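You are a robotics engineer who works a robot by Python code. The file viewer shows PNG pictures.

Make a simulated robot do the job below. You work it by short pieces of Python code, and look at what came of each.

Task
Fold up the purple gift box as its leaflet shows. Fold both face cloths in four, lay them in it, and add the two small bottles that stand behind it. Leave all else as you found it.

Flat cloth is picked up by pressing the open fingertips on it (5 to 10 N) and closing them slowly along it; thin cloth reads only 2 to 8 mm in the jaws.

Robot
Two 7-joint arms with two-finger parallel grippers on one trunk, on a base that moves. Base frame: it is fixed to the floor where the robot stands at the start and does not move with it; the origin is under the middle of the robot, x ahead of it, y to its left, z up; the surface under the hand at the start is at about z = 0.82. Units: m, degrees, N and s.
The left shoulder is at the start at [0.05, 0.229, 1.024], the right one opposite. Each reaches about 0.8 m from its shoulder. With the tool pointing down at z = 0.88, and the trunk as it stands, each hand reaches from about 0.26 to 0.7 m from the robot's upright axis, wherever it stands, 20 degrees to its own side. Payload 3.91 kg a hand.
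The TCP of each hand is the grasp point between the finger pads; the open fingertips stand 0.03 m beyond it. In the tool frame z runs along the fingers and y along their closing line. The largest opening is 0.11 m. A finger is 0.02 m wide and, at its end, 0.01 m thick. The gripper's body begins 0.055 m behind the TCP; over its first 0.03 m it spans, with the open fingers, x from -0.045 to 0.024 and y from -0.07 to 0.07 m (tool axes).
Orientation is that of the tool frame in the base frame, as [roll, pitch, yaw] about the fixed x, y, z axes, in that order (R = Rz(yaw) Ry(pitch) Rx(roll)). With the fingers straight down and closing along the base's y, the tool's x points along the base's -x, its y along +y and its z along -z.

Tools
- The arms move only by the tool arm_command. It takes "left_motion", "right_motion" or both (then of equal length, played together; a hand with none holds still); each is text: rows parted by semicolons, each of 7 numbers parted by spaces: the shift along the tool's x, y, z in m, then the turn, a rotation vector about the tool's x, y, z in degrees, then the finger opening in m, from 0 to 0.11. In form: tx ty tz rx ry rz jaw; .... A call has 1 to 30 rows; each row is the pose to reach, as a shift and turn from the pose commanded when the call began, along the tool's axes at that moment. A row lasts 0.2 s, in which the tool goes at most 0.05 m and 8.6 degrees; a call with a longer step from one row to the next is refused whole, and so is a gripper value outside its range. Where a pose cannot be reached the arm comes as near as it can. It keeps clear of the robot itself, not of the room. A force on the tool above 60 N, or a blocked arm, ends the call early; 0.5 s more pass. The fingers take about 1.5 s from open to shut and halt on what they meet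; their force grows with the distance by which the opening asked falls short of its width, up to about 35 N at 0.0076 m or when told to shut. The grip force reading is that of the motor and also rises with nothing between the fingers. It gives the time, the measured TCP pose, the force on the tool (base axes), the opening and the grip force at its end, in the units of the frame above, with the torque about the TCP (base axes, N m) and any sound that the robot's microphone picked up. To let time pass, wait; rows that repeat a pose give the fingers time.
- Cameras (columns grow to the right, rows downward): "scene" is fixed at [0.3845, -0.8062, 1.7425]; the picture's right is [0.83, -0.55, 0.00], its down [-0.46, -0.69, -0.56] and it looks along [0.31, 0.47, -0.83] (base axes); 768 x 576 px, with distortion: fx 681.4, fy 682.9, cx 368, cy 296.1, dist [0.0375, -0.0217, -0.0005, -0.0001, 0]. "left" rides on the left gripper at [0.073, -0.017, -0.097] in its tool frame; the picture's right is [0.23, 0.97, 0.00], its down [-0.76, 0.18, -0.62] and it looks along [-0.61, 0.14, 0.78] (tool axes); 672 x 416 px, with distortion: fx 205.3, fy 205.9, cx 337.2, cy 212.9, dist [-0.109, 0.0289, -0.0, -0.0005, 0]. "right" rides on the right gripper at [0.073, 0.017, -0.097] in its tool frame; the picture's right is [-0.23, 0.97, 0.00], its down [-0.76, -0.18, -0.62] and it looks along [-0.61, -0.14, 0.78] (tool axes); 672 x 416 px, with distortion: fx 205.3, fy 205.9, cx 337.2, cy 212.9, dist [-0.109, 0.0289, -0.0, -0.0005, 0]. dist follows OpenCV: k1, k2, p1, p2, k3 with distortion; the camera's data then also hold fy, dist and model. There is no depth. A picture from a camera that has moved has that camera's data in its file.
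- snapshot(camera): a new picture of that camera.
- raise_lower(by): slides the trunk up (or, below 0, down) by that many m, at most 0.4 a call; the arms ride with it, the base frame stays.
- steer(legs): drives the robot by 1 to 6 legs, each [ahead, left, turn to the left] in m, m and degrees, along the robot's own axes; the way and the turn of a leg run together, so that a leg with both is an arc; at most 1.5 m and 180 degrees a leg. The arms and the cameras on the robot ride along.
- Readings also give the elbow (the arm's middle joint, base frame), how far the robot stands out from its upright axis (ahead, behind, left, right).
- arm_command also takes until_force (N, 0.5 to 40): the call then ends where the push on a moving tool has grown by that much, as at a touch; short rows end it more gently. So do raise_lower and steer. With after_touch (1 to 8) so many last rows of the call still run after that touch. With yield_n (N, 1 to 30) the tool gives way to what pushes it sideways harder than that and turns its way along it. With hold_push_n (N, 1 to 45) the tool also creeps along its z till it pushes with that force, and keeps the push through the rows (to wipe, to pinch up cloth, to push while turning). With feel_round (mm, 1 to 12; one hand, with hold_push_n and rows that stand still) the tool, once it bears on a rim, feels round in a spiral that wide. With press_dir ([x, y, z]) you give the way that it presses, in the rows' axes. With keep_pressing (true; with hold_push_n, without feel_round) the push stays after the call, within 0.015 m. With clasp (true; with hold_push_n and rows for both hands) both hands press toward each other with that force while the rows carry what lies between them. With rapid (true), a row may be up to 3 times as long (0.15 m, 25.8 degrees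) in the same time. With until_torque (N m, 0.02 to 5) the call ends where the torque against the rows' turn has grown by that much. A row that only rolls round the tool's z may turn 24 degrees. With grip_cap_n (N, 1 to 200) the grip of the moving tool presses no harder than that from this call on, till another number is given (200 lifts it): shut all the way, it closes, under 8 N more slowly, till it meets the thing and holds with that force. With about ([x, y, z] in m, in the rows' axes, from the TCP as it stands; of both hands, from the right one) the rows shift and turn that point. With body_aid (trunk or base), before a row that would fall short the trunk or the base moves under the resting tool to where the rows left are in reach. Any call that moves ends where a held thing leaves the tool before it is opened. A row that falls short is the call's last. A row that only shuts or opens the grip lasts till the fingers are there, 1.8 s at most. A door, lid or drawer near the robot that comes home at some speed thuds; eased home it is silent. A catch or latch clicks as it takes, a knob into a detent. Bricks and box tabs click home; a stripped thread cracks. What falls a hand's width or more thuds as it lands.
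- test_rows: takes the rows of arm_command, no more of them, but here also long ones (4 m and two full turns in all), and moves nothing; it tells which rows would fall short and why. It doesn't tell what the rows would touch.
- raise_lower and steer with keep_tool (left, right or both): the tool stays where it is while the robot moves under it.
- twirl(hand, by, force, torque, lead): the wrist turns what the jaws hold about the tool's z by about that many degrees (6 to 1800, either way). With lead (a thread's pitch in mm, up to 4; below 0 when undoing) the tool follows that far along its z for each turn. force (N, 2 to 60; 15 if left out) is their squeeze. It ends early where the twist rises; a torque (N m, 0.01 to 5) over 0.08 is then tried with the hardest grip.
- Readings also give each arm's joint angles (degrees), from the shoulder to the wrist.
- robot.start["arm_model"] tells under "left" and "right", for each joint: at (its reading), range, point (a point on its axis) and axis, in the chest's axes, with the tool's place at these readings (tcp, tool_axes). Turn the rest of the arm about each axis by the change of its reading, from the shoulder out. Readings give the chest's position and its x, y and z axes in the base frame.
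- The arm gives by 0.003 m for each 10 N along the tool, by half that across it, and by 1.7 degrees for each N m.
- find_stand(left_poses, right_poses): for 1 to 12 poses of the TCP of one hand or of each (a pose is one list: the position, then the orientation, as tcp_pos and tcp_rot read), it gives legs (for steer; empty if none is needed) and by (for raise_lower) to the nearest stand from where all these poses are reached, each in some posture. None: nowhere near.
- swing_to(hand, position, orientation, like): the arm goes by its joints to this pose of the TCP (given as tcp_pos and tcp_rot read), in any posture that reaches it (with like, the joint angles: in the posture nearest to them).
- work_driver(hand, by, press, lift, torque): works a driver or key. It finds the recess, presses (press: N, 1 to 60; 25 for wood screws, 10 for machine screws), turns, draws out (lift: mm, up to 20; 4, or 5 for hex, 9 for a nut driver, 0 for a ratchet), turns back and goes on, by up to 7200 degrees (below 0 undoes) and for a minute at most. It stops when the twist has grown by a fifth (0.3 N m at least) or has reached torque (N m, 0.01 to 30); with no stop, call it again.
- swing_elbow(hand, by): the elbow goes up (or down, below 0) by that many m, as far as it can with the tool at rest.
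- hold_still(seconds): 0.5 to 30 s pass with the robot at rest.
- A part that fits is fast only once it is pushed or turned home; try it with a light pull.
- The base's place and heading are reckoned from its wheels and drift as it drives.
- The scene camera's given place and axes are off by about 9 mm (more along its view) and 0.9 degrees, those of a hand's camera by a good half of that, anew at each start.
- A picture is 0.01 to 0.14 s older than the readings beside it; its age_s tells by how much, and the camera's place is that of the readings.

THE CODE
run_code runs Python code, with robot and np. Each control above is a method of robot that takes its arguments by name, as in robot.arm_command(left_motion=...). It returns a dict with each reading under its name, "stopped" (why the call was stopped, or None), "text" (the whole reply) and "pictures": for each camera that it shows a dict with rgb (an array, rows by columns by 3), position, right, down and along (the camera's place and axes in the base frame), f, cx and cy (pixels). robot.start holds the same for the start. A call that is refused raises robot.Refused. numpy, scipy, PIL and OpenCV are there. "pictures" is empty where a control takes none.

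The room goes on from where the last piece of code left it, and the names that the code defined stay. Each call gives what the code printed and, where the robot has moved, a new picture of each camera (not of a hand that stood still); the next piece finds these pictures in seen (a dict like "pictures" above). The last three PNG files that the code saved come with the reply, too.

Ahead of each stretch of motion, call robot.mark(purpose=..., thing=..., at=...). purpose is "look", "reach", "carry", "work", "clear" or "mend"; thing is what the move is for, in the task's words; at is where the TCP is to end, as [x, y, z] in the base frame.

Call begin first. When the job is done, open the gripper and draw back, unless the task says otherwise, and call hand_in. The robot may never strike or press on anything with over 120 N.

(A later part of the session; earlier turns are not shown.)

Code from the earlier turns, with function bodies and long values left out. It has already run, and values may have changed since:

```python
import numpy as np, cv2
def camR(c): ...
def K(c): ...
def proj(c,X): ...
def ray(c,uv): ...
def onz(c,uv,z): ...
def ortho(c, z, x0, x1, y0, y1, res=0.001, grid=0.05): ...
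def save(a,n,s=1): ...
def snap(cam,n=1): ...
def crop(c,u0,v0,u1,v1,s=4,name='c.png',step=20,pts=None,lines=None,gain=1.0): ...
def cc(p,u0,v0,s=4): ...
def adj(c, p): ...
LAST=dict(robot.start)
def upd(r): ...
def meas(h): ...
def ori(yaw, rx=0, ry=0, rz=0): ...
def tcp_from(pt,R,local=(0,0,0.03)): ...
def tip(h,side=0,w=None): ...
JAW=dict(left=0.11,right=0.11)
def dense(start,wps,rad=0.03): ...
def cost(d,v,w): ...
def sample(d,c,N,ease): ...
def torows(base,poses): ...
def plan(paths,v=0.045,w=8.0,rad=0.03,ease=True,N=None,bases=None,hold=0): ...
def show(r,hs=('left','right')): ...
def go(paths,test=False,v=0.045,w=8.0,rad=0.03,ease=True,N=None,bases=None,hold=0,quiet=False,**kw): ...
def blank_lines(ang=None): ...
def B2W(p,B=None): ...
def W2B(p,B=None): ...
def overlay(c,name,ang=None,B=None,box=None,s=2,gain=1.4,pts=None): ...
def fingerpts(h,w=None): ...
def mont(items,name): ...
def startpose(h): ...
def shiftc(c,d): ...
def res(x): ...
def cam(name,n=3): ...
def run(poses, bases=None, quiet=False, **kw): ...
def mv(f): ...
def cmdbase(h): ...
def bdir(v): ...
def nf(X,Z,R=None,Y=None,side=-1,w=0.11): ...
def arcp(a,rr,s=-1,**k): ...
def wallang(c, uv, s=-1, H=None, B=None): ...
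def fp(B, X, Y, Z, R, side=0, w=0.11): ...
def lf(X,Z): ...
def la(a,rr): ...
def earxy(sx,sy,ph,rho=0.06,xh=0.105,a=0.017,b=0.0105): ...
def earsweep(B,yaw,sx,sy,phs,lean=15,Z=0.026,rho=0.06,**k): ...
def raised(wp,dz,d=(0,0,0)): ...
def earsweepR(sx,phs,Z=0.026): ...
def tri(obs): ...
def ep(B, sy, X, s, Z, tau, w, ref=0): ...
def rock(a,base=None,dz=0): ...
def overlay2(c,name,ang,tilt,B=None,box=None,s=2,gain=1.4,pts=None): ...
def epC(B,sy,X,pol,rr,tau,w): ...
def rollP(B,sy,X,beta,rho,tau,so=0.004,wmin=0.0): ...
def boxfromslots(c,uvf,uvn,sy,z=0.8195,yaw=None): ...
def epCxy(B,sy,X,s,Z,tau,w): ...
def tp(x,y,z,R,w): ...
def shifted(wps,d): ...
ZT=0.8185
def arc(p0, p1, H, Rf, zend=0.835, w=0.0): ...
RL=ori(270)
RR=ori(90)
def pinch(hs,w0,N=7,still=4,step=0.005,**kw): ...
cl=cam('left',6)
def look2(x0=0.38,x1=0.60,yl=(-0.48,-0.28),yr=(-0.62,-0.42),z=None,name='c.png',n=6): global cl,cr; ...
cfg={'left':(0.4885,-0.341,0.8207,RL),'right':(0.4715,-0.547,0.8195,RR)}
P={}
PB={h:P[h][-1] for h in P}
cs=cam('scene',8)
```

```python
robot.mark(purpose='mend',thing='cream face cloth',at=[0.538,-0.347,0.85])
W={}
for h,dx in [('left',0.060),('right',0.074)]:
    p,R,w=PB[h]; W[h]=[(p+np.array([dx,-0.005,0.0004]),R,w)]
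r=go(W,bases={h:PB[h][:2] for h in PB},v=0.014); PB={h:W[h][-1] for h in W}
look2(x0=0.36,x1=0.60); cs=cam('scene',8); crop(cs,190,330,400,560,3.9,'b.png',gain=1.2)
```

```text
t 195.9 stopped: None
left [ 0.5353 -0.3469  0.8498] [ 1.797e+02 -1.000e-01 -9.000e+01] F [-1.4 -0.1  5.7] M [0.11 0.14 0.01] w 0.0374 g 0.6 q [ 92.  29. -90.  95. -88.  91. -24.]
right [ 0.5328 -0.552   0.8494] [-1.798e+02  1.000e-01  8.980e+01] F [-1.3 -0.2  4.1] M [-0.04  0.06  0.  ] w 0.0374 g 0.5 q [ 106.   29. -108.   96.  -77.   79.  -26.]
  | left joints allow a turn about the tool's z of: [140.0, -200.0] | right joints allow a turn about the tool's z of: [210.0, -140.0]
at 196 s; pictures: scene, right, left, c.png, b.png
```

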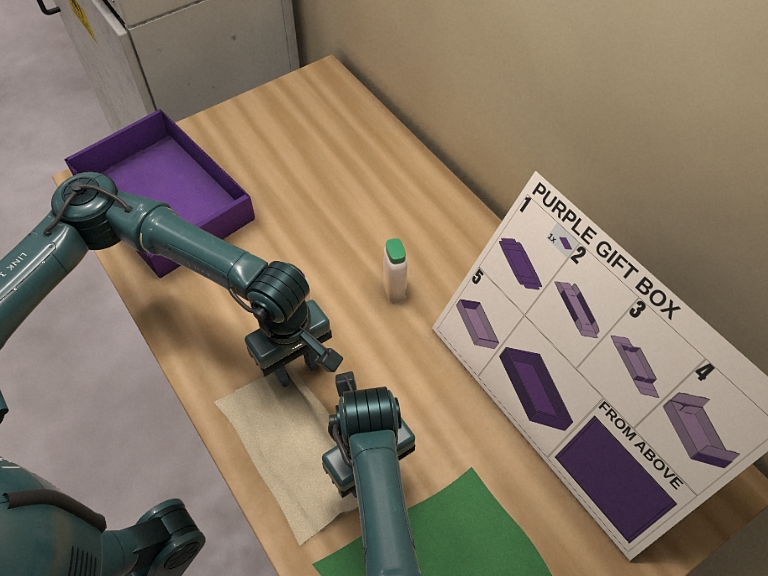

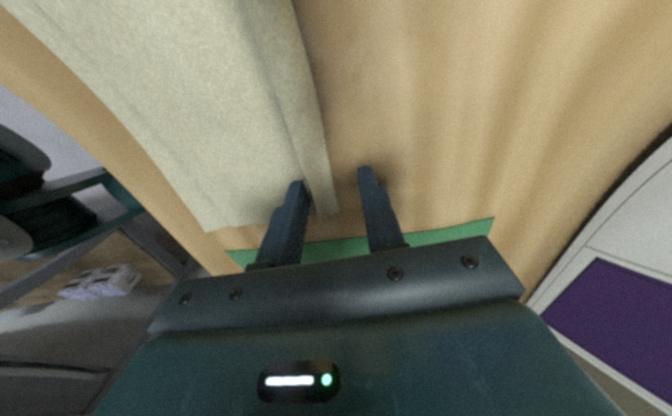

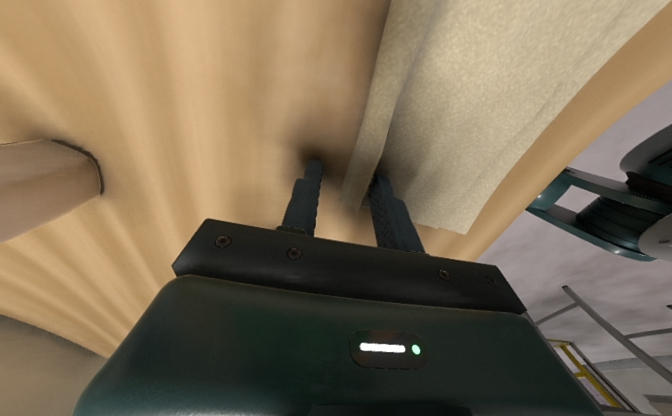

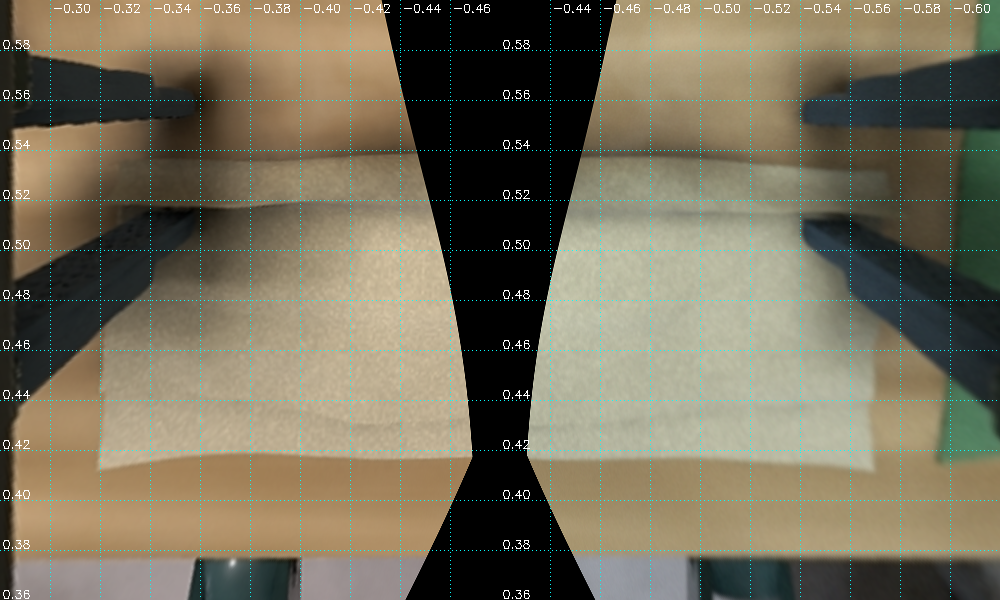

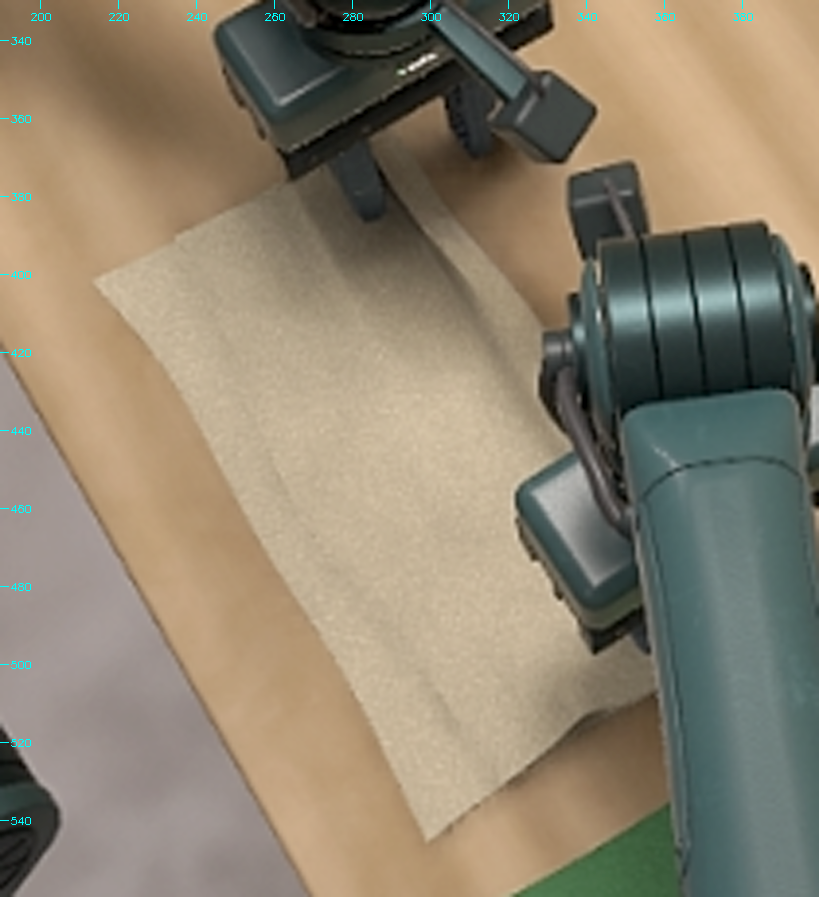

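```python
robot.mark(purpose='reach',thing='green face cloth',at=[0.538,-0.632,0.92])
pl=PB['left'][0]; pr=PB['right'][0]
WL=[(pl+[-0.002,0,0.045],RL,0.037),tp(0.538,-0.488,0.895,ori(268),0.045)]
WR=[(pr+[-0.002,0,0.045],RR,0.037),tp(0.530,-0.695,0.895,ori(92),0.045)]
WL[-1]=tp(0.538,-0.488,0.895,ori(270),0.045); WR[-1]=tp(0.530,-0.695,0.895,ori(90),0.045)
r=go({'left':WL,'right':WR},bases={h:PB[h][:2] for h in PB},rad=0.02,quiet=True)
r=upd(robot.steer(legs=[[0.0,-0.146,0]])); show(r); print(LAST['robot x, y, heading'])
look2(x0=0.38,x1=0.70,yl=(-0.78,-0.52),yr=(-0.92,-0.68),z=ZT)
```

```text
t 199.7 stopped: None
left [ 0.5376 -0.6314  0.925 ] [179.9   0.  -90. ] F [-0.1 -0.4  0.2] M [ 0.05 -0.01  0.01] w 0.0445 g 0.0 q [100.   4. -86.  74. -82.  97. -19.]
right [ 0.5293 -0.8386  0.9244] [179.9  -0.2  89.7] F [-0.1 -0.3 -0.3] M [ 0.04 -0.03  0.  ] w 0.046 g 0.0 q [ 115.   50. -107.   99.  -74.   90.  -43.]
[0.0596, -0.5898, 0.1]
at 200 s; pictures: scene, right, left, c.png
```

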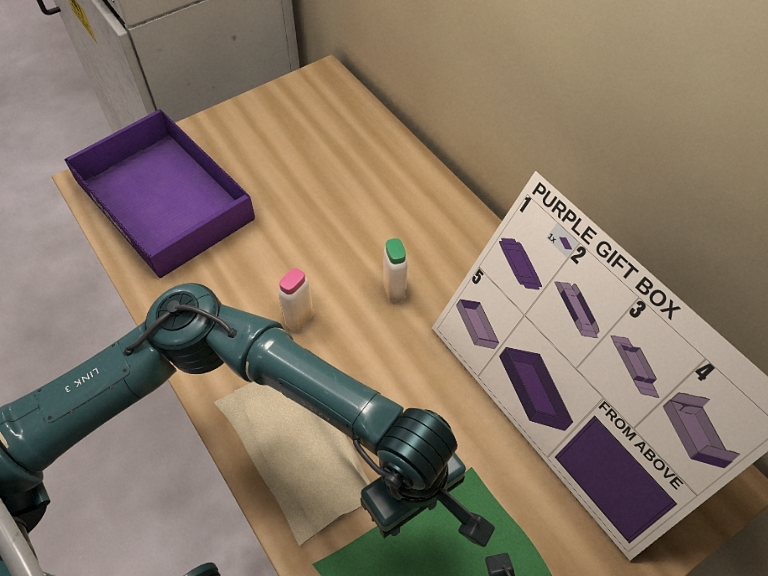

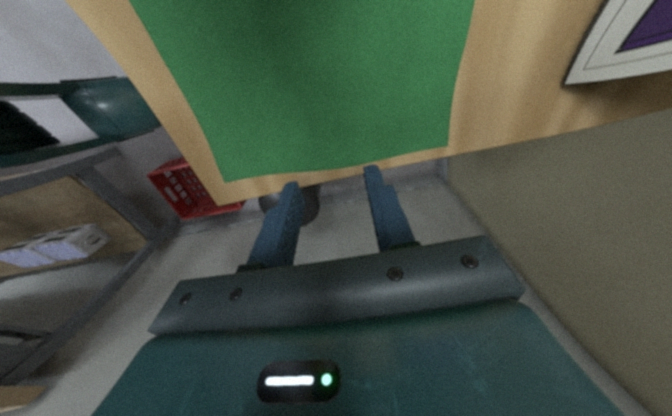

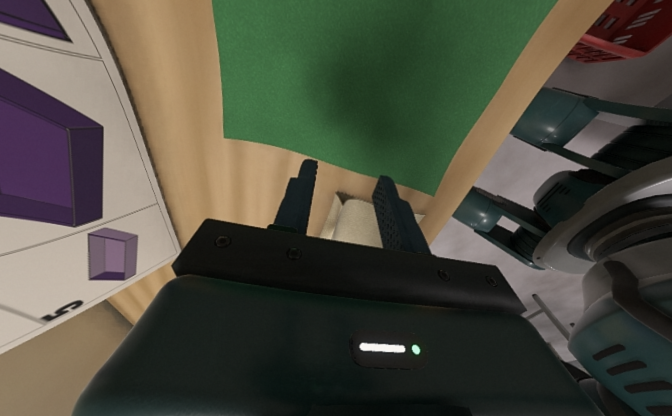

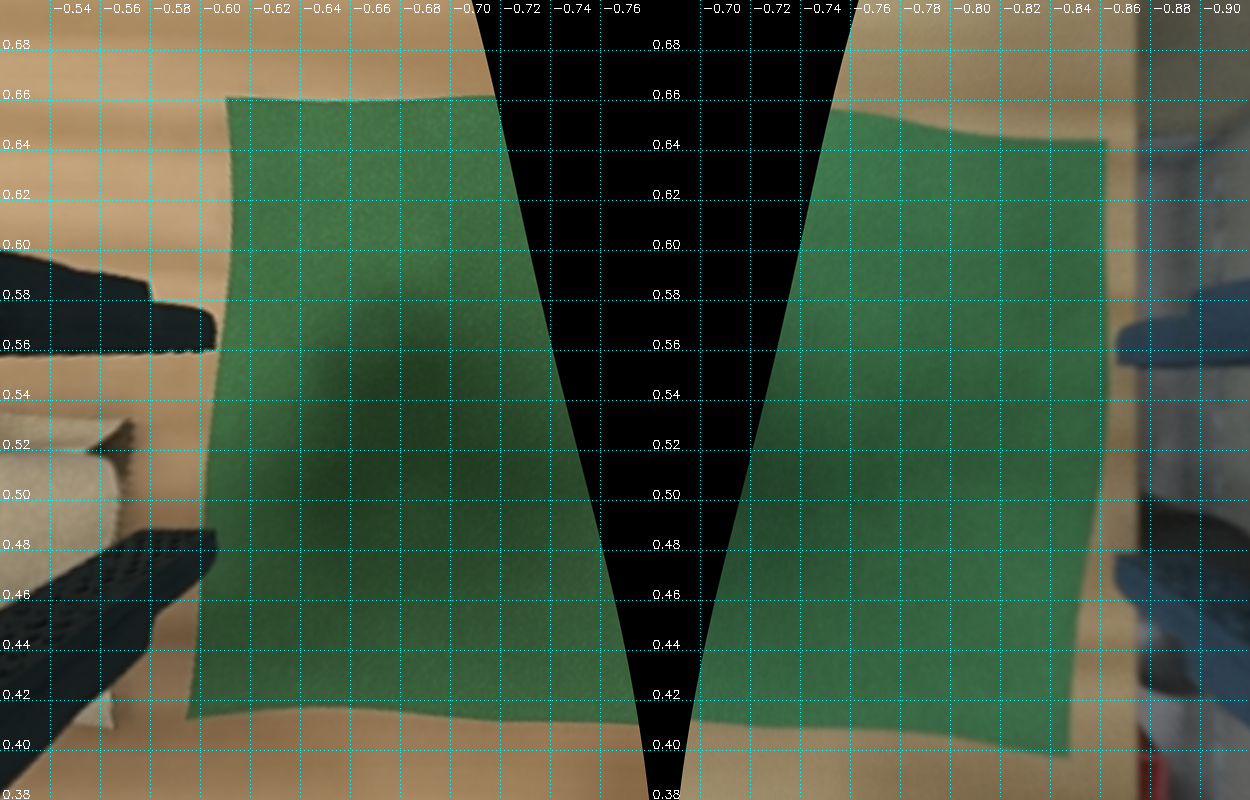

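```python
crop(cl,310,170,440,260,7,'a.png',gain=1.3)
RL=ori(268); RR=ori(88)
robot.mark(purpose='reach',thing='green face cloth',at=[0.538,-0.633,0.85])
r=go({'left':[tp(0.538,-0.633,0.8225,RL,0.045)],'right':[tp(0.524,-0.839,0.8215,RR,0.045)]},v=0.035)
def pinch(hs,w0,N=7,still=4,step=0.005,**kw):
    js=[w0]*still+list(np.arange(w0-step,0.0135,-step))+[0,0,0]
    rows_='; '.join('0 0 0 0 0 0 %.4f'%j for j in js)
    r=upd(robot.arm_command(**{h+'_motion':rows_ for h in hs},hold_push_n=N,**kw))
    for h in hs: JAW[h]=0.0
    show(r,hs); return r
if abs(LAST['left_wrist_force'][0])<1.0:
    r=pinch(('left','right'),0.045,still=5)
look2(x0=0.38,x1=0.70,yl=(-0.76,-0.56),yr=(-0.90,-0.70),z=ZT)
```

```text
t 201.6 stopped: None
left [ 0.5387 -0.6329  0.8534] [179.8   0.  -91.9] F [-0.1 -0.4  0.2] M [ 0.06 -0.01  0.  ] w 0.0445 g 0.0 q [ 93.   4. -90.  76. -87.  91. -20.]
right [ 0.5239 -0.8394  0.8518] [-1.799e+02 -1.000e-01  8.810e+01] F [-0.6  0.   0.3] M [ 0.   -0.1   0.01] w 0.046 g 0.0 q [ 108.   52. -109.  103.  -81.   82.  -40.]
  | left joints allow a turn about the tool's z of: [150.0, -190.0] | right joints allow a turn about the tool's z of: [210.0, -130.0]
t 210.7 stopped: None
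left [ 0.5378 -0.634   0.8491] [-1.799e+02 -1.000e-01 -9.200e+01] F [-0.9 -1.5  6.8] M [0.03 0.   0.01] w 0.0023 g 35.0 q [ 93.   4. -91.  76. -87.  90. -20.]
right [ 0.5237 -0.8385  0.8488] [ 1.796e+02 -1.000e-01  8.820e+01] F [-0.4  0.2  7.6] M [0.01 0.04 0.02] w 0.0078 g 12.2 q [ 107.   52. -109.  103.  -81.   82.  -39.]
  | left joints allow a turn about the tool's z of: [150.0, -190.0] | right joints allow a turn about the tool's z of: [210.0, -130.0]
at 211 s; pictures: scene, right, left, a.png, c.png
```

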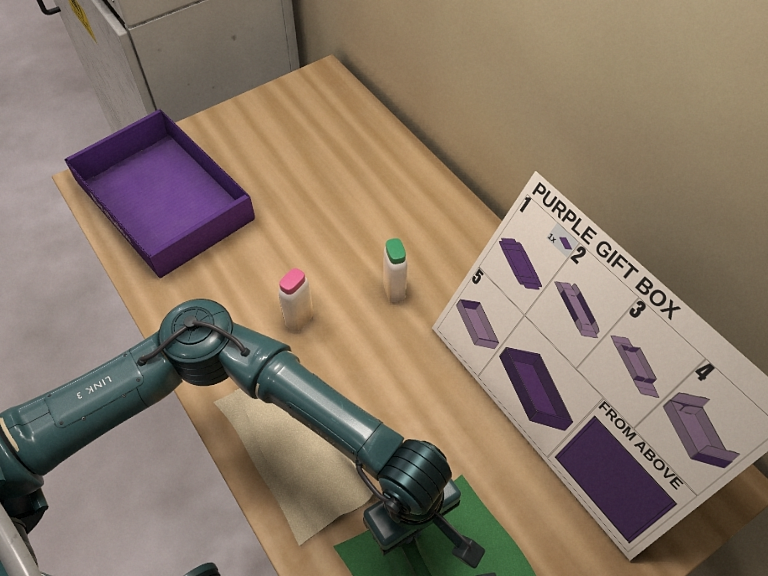

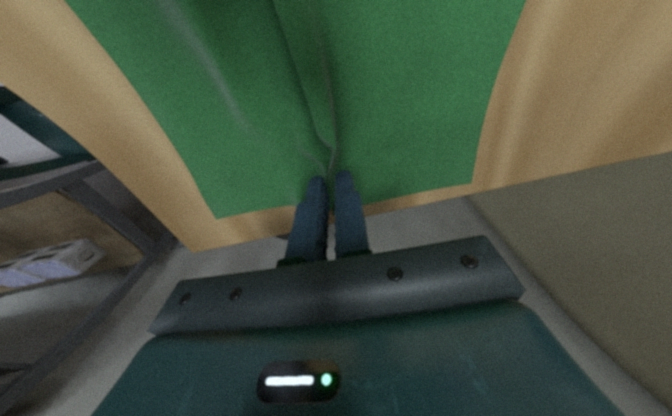

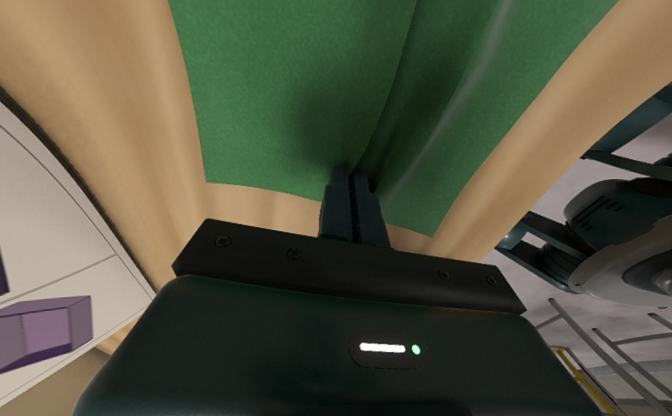

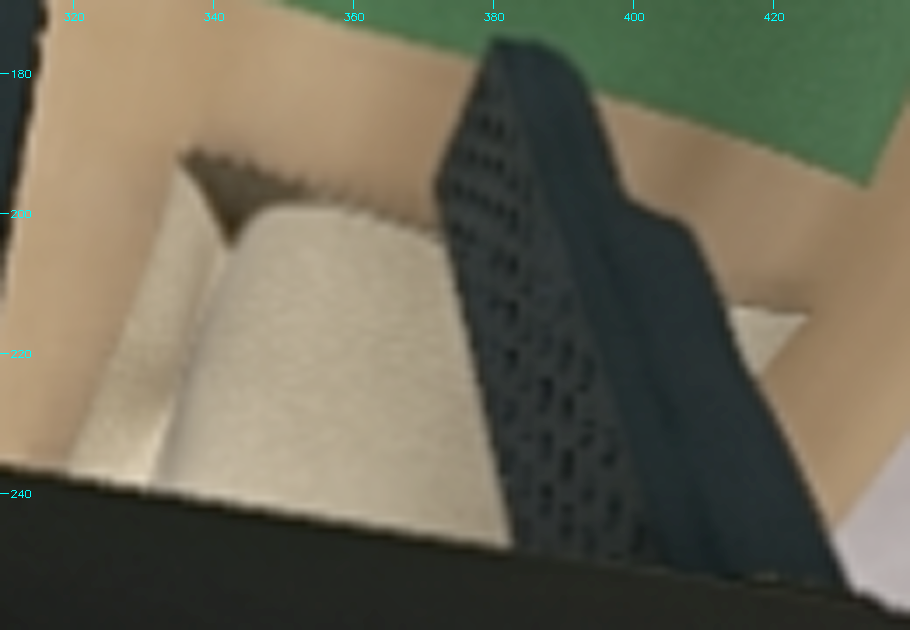

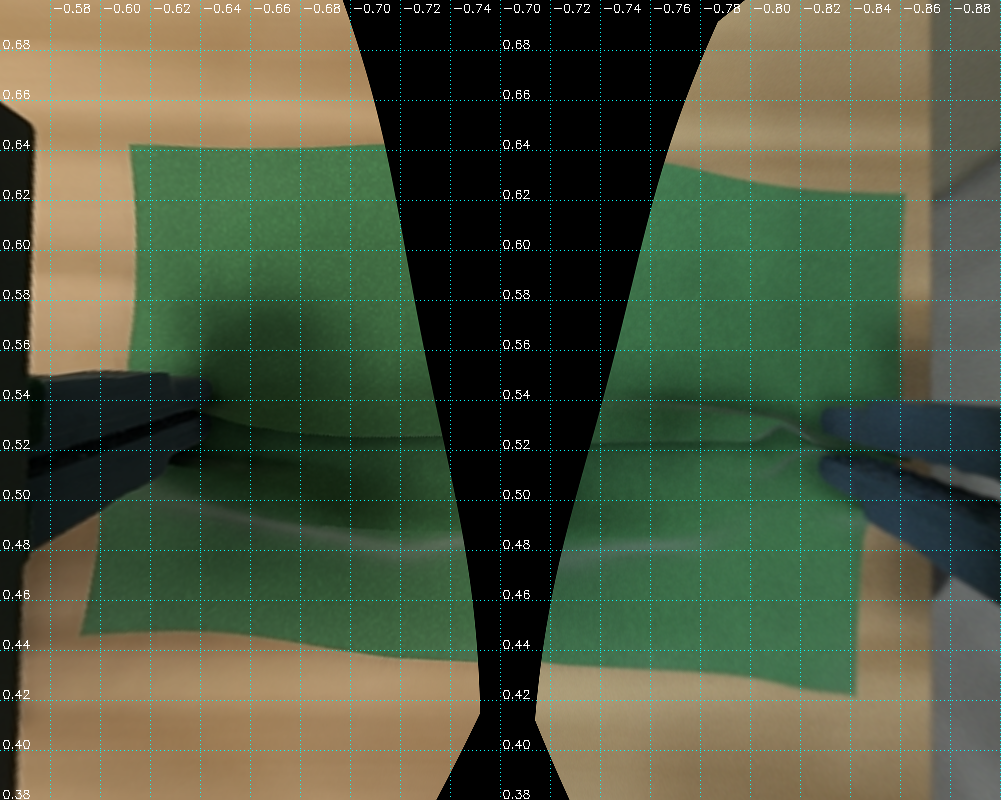

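```python
robot.mark(purpose='work',thing='green face cloth',at=[0.58,-0.633,0.965])
bs={h:cmdbase(h) for h in ['left','right']}
WL=[tp(0.540,-0.633,0.85,RL,0),tp(0.556,-0.632,0.905,RL,0),tp(0.580,-0.630,0.936,ori(269),0)]
WR=[tp(0.526,-0.839,0.85,RR,0),tp(0.546,-0.838,0.905,RR,0),tp(0.574,-0.8365,0.935,ori(89),0)]
r=go({'left':WL,'right':WR},bases=bs,v=0.022,rad=0.03)
cs=cam('scene',5); crop(cs,300,380,600,576,3,'b.png',gain=1.3)
```

```text
t 212.9 stopped: None
left [ 0.5804 -0.63    0.964 ] [-179.9    0.4  -91. ] F [-0.2 -0.5  0. ] M [ 0.06 -0.02 -0.02] w 0.0023 g 35.2 q [103.  -1. -85.  57. -82. 101. -31.]
right [ 0.5753 -0.8373  0.9638] [-179.4    0.2   88.7] F [-0.5 -0.3 -0.1] M [ 0.04 -0.07 -0.02] w 0.0021 g 34.8 q [ 115.   42. -104.   84.  -72.   96.  -49.]
  | left joints allow a turn about the tool's z of: [140.0, -200.0] | right joints allow a turn about the tool's z of: [230.0, -120.0]
at 214 s; pictures: scene, right, left, b.png
```

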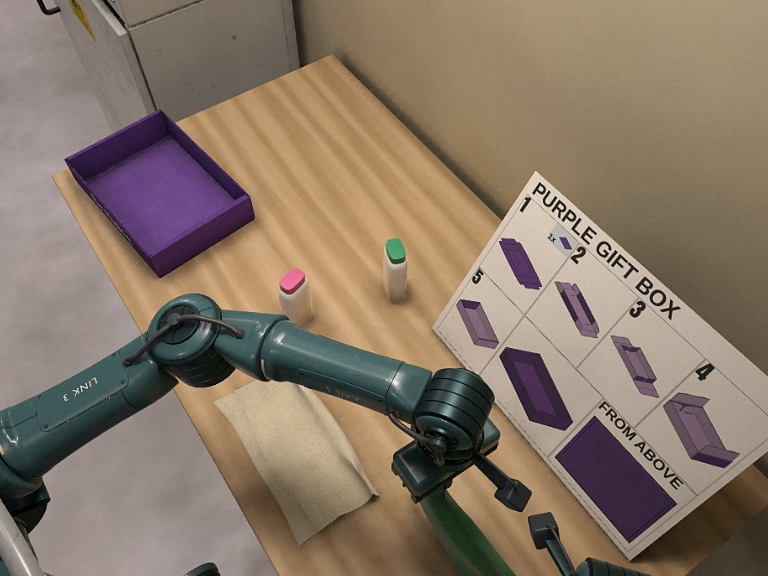

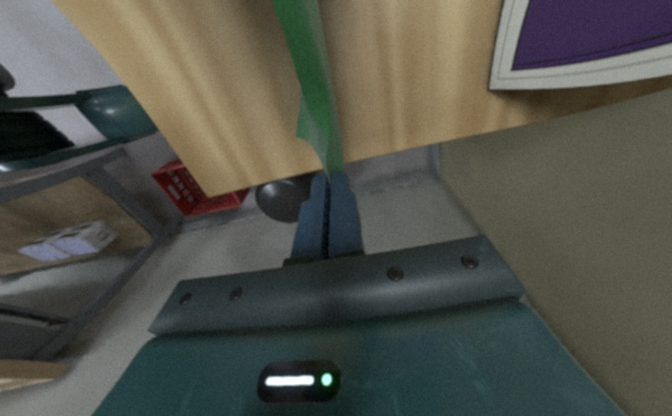

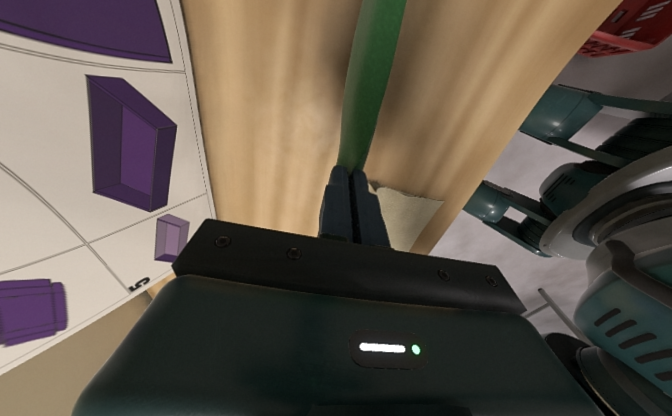

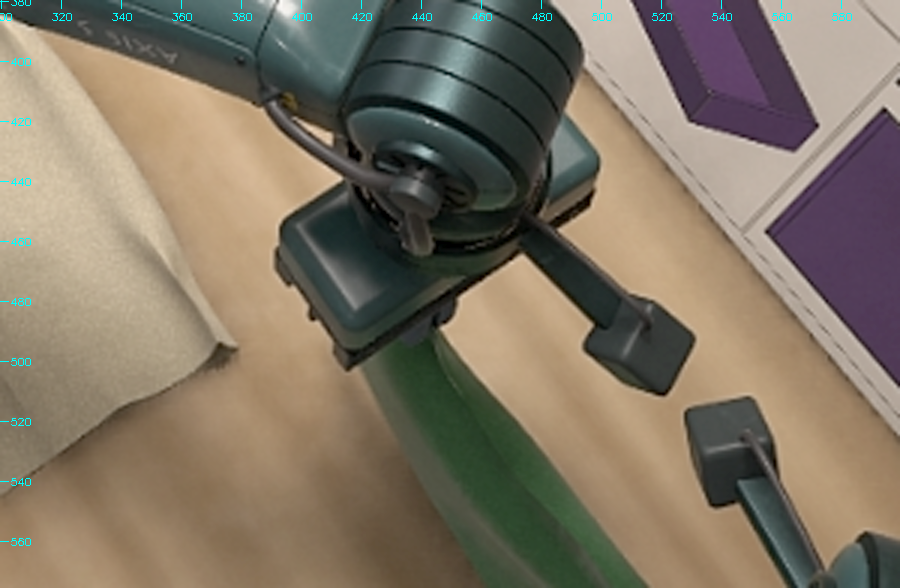

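```python
cl=cam('left',6); cr=cam('right',6)
crop(cr,255,0,375,190,5,'a.png',gain=1.5); crop(cl,310,0,430,190,5,'b.png',gain=1.8)
for z in [0.818,0.825,0.83,0.84,0.85]:
    print(z,onz(cr,(297,137),z).round(3),onz(cs,(428,520),z).round(3),onz(cs,(453,570),z).round(3))
```

```text
0.818 [[ 0.53  -0.83   0.818]] [[ 0.576 -0.633  0.818]] [[ 0.565 -0.701  0.818]]
0.825 [[ 0.532 -0.828  0.825]] [[ 0.574 -0.634  0.825]] [[ 0.564 -0.701  0.825]]
0.83 [[ 0.533 -0.826  0.83 ]] [[ 0.573 -0.635  0.83 ]] [[ 0.563 -0.702  0.83 ]]
0.84 [[ 0.536 -0.824  0.84 ]] [[ 0.571 -0.637  0.84 ]] [[ 0.561 -0.703  0.84 ]]
0.85 [[ 0.539 -0.821  0.85 ]] [[ 0.569 -0.639  0.85 ]] [[ 0.559 -0.704  0.85 ]]
at 214 s; pictures: a.png, b.png
```

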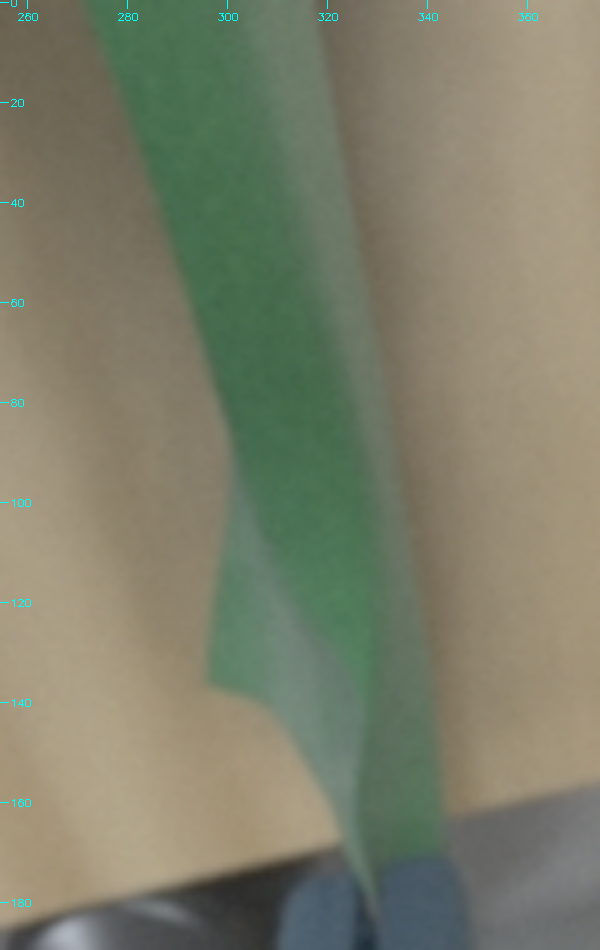

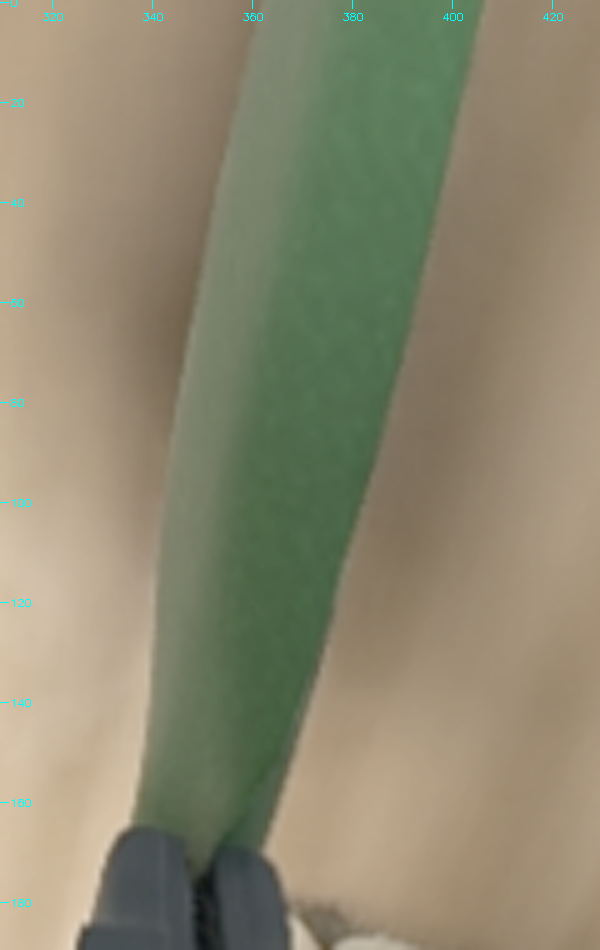

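```python
r=go({'left':[tp(0.588,-0.629,0.957,ori(270),0)],'right':[tp(0.586,-0.837,0.960,ori(90),0)]},v=0.022)
cl=cam('left',6); cr=cam('right',6)
crop(cr,255,0,375,190,5,'a.png',gain=1.5)
cs=cam('scene',5); crop(cs,380,440,600,576,4,'b.png',gain=1.3)
```

```text
t 215.1 stopped: None
left [ 0.5879 -0.6283  0.9864] [ 1.797e+02 -1.000e-01 -9.000e+01] F [-0.2 -0.5 -0.1] M [ 0.06 -0.02 -0.03] w 0.0023 g 34.8 q [105.  -3. -84.  52. -81. 103. -33.]
right [ 0.5858 -0.8372  0.9891] [ 1.80e+02 -1.00e-01  9.01e+01] F [ 0.1 -0.1 -0.4] M [ 0.    0.01 -0.01] w 0.0021 g 35.0 q [ 116.   40. -102.   79.  -72.   98.  -52.]
  | left joints allow a turn about the tool's z of: [140.0, -210.0] | right joints allow a turn about the tool's z of: [230.0, -120.0]
at 216 s; pictures: scene, right, left, a.png, b.png
```

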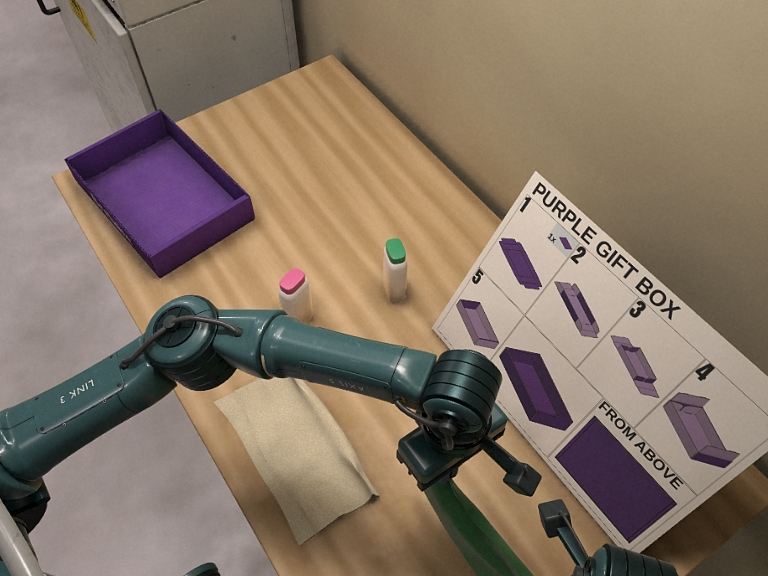

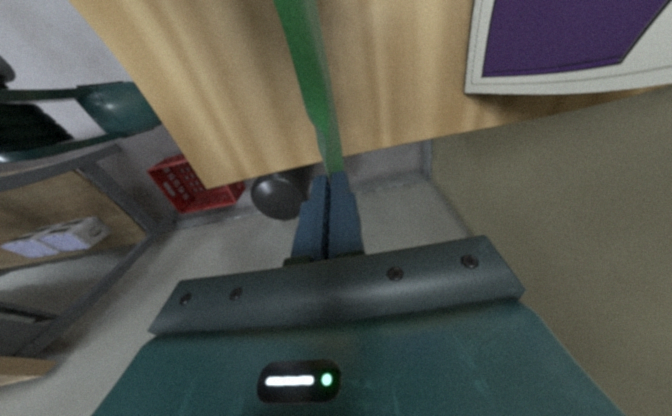

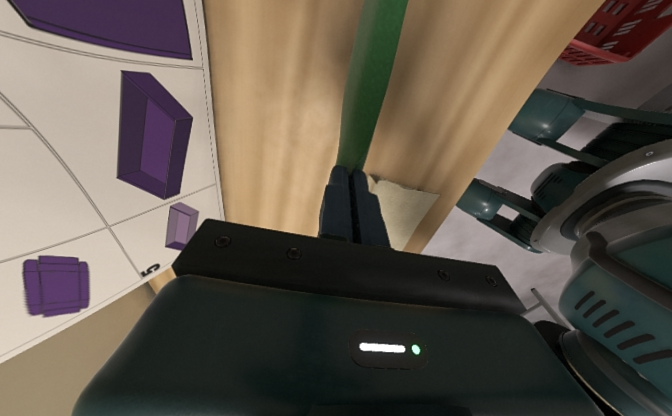

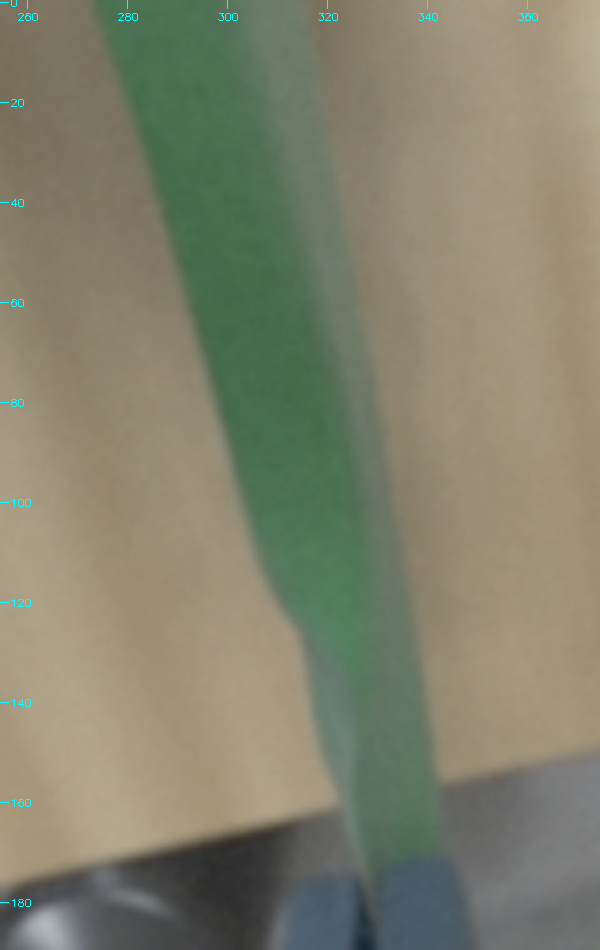

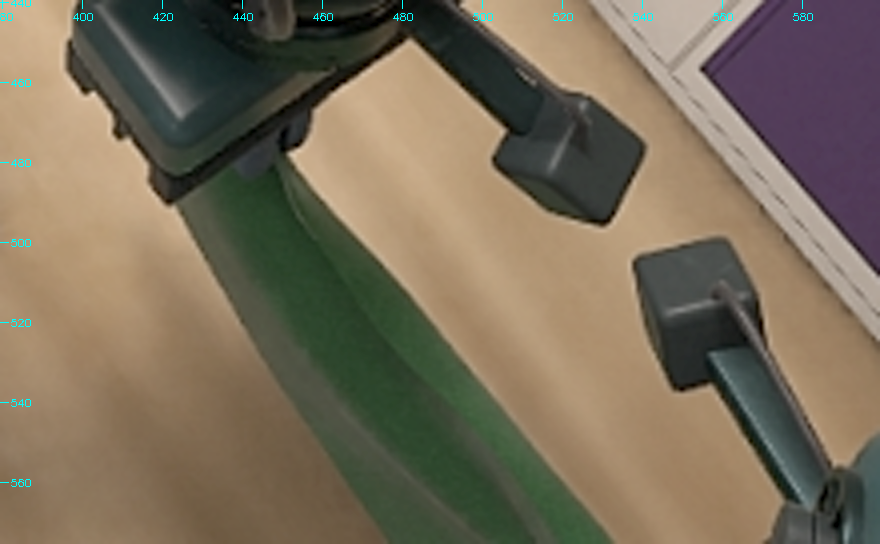

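```python
def lay(y):
    return [(0.560,y,0.938,3),(0.525,y,0.912,10),(0.488,y,0.872,22),(0.462,y,0.838,32)]
WL=[tp(x,y,z,ori(270,ry=-l),0) for x,y,z,l in lay(-0.629)]
WR=[tp(x-0.002,y,z,ori(90,ry=-l),0) for x,y,z,l in lay(-0.837)]
r=go({'left':WL,'right':WR},test=True,v=0.03,w=7,ease=False)
if 'every row' in r['text']:
    robot.mark(purpose='work',thing='green face cloth',at=[float(v) for v in WL[-1][0]])
    r=go({'left':WL,'right':WR},v=0.03,w=7,ease=False)
    look2(x0=0.38,x1=0.66,yl=(-0.76,-0.56),yr=(-0.90,-0.70))
    cs=cam('scene',5); crop(cs,300,440,560,576,4,'b.png',gain=1.3)
```

```text
7 rows: every row is in reach
t 217.8 stopped: None
left [ 0.4459 -0.6295  0.8637] [-147.8   -0.4  -90. ] F [ 0.  -0.1  0.2] M [0.03 0.07 0.04] w 0.0023 g 35.0 q [ 102.    7.  -99.  117. -113.   89.   22.]
right [ 0.4439 -0.8362  0.8631] [1.478e+02 1.000e-01 9.000e+01] F [ 0.8 -1.3 -2.7] M [ 0.14 -0.05  0.12] w 0.0021 g 35.0 q [ 111.   73. -112.  144. -119.   74.  -15.]
  | left joints allow a turn about the tool's z of: [200.0, -160.0] | right joints allow a turn about the tool's z of: [190.0, -160.0]
at 218 s; pictures: scene, right, left, c.png, b.png
```

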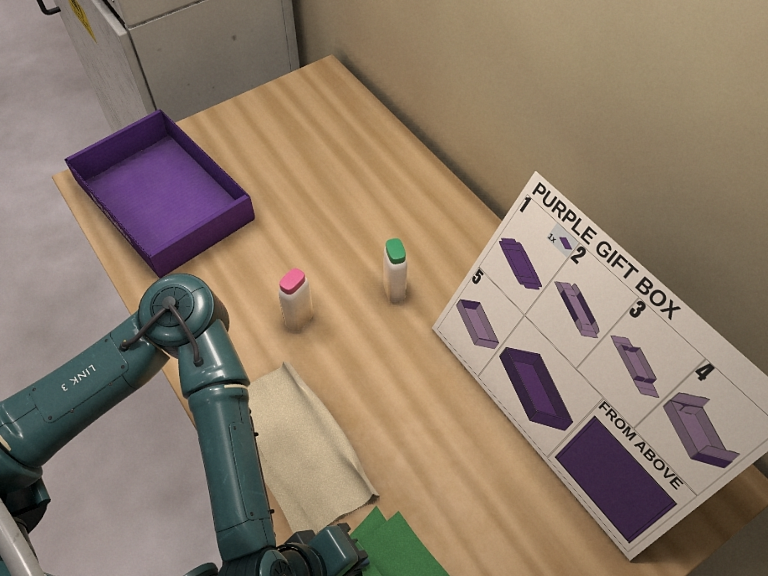

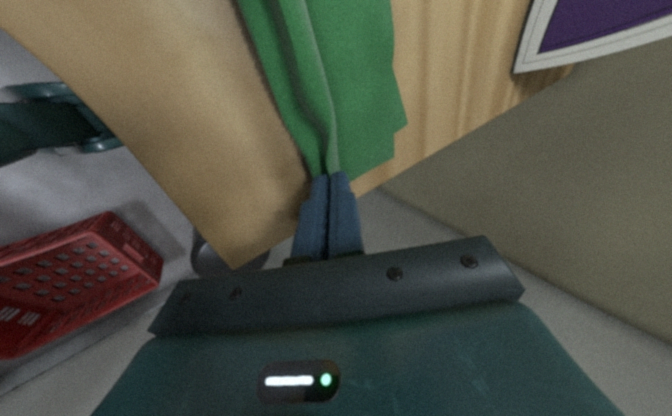

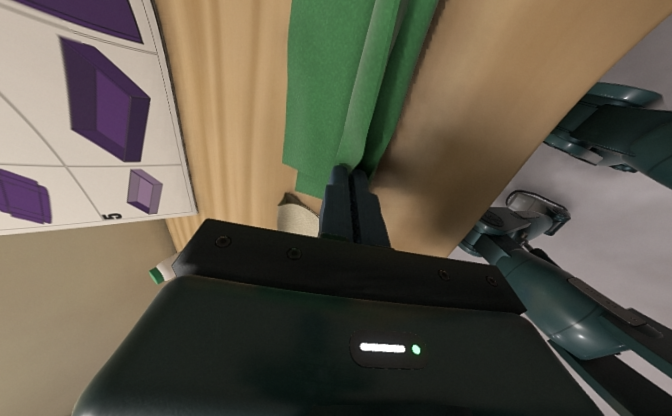

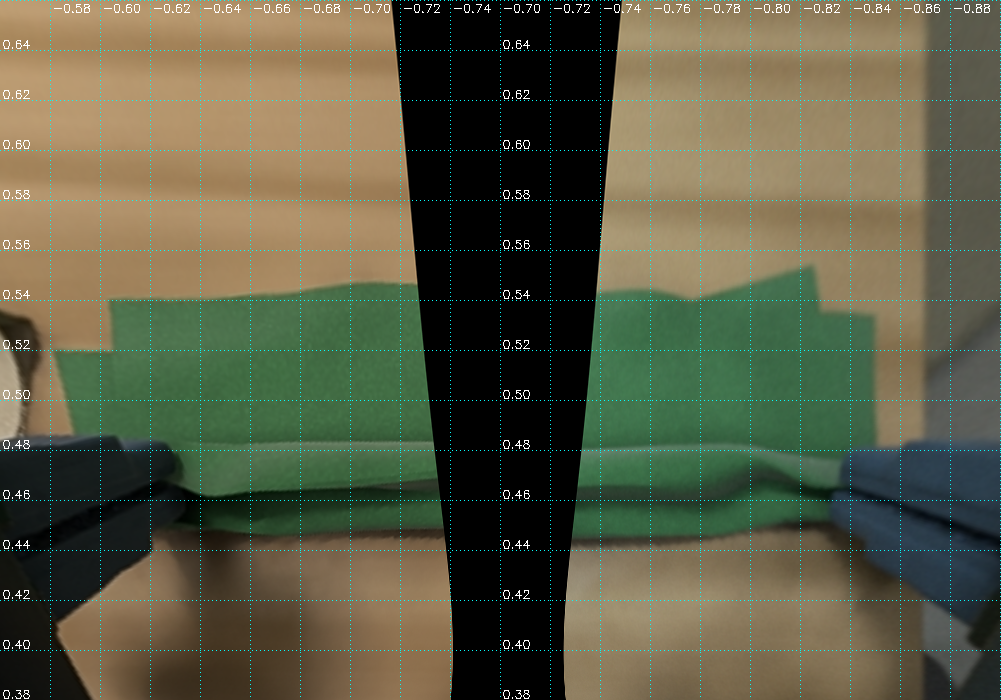

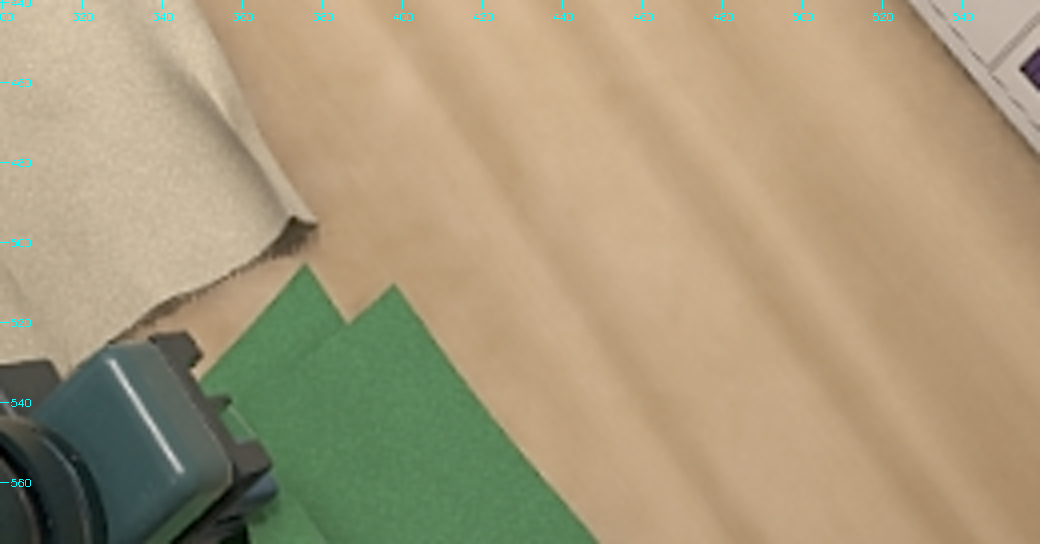

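```python
WL=[tp(0.440,-0.629,0.840,ori(270,ry=-26),0),tp(0.420,-0.629,0.834,ori(270,ry=-21),0)]
WR=[tp(0.439,-0.837,0.840,ori(90,ry=-26),0),tp(0.419,-0.837,0.834,ori(90,ry=-21),0)]
r=go({'left':WL,'right':WR},test=True,v=0.018,w=5)
if 'every row' in r['text']:
    r=go({'left':WL,'right':WR},v=0.018,w=5)
    look2(x0=0.36,x1=0.60,yl=(-0.76,-0.56),yr=(-0.90,-0.70))
```

```text
4 rows: every row is in reach
t 219.0 stopped: None
left [ 0.41  -0.629  0.862] [-159.1    0.4  -90.1] F [ 0.1 -0.1 -0.1] M [0.02 0.02 0.02] w 0.0023 g 34.8 q [ 100.    7.  -94.  117. -102.   90.   20.]
right [ 0.4088 -0.8379  0.8624] [159.1  -0.3  89.9] F [ 0.4 -0.5 -1.6] M [ 0.06 -0.03  0.05] w 0.0021 g 34.8 q [ 113.   74. -110.  144. -104.   79.  -19.]
  | left joints allow a turn about the tool's z of: [190.0, -160.0] | right joints allow a turn about the tool's z of: [190.0, -150.0]
at 219 s; pictures: scene, right, left, c.png
```

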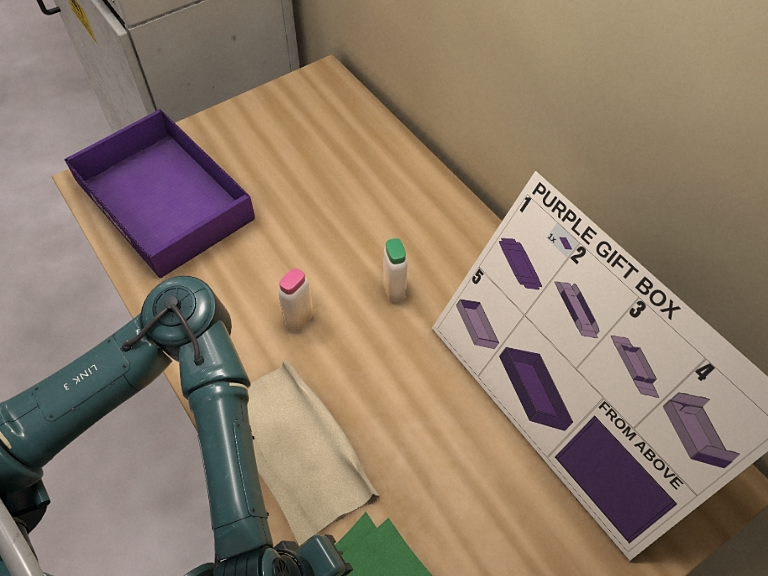

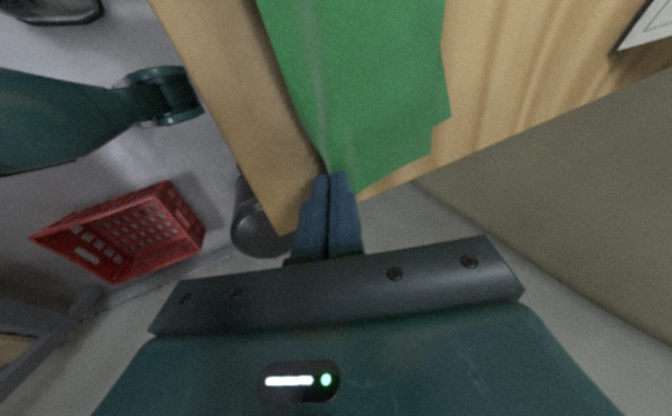

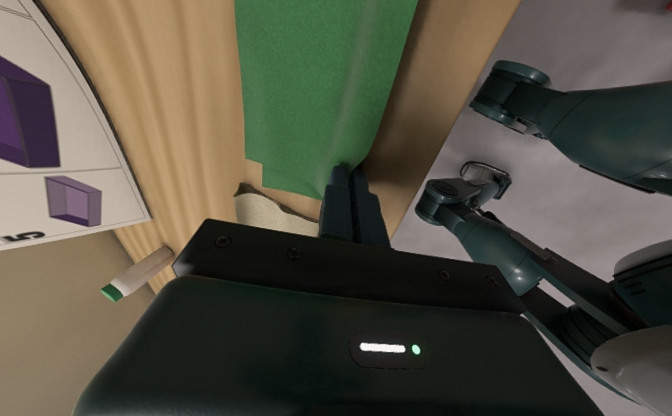

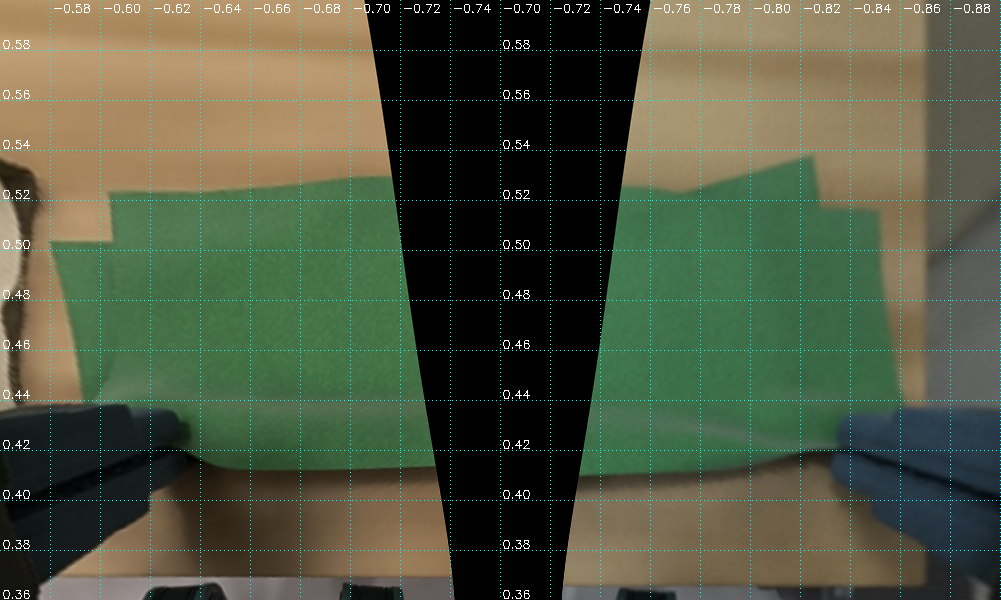

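```python
robot.mark(purpose='clear',thing='green face cloth',at=[0.40,-0.629,0.868])
P={}
for h,y,yw in [('left',-0.629,270),('right',-0.8375,90)]:
    P[h]=[tp(0.418,y,0.835,ori(yw,ry=-20),0.016),tp(0.413,y,0.836,ori(yw,ry=-17),0.030),tp(0.406,y,0.838,ori(yw,ry=-13),0.044),tp(0.402,y,0.838,ori(yw,ry=-10),0.048)]
r=run(P)
look2(x0=0.36,x1=0.60,yl=(-0.76,-0.56),yr=(-0.90,-0.70))
```

```text
t 220.2 stopped: None
left [ 0.3963 -0.6289  0.8676] [-169.8   -0.4  -90. ] F [ 0.  -0.2  0. ] M [0.05 0.01 0.03] w 0.0481 g 0.0 q [ 98.   8. -90. 114. -93.  90.  15.]
right [ 0.3965 -0.8375  0.8682] [169.9   0.3  90.1] F [ 0.3 -0.3 -0.9] M [0.02 0.02 0.01] w 0.0483 g 0.1 q [ 114.   71. -108.  139.  -91.   84.  -23.]
  | left joints allow a turn about the tool's z of: [180.0, -160.0] | right joints allow a turn about the tool's z of: [190.0, -150.0]
at 220 s; pictures: scene, right, left, c.png
```

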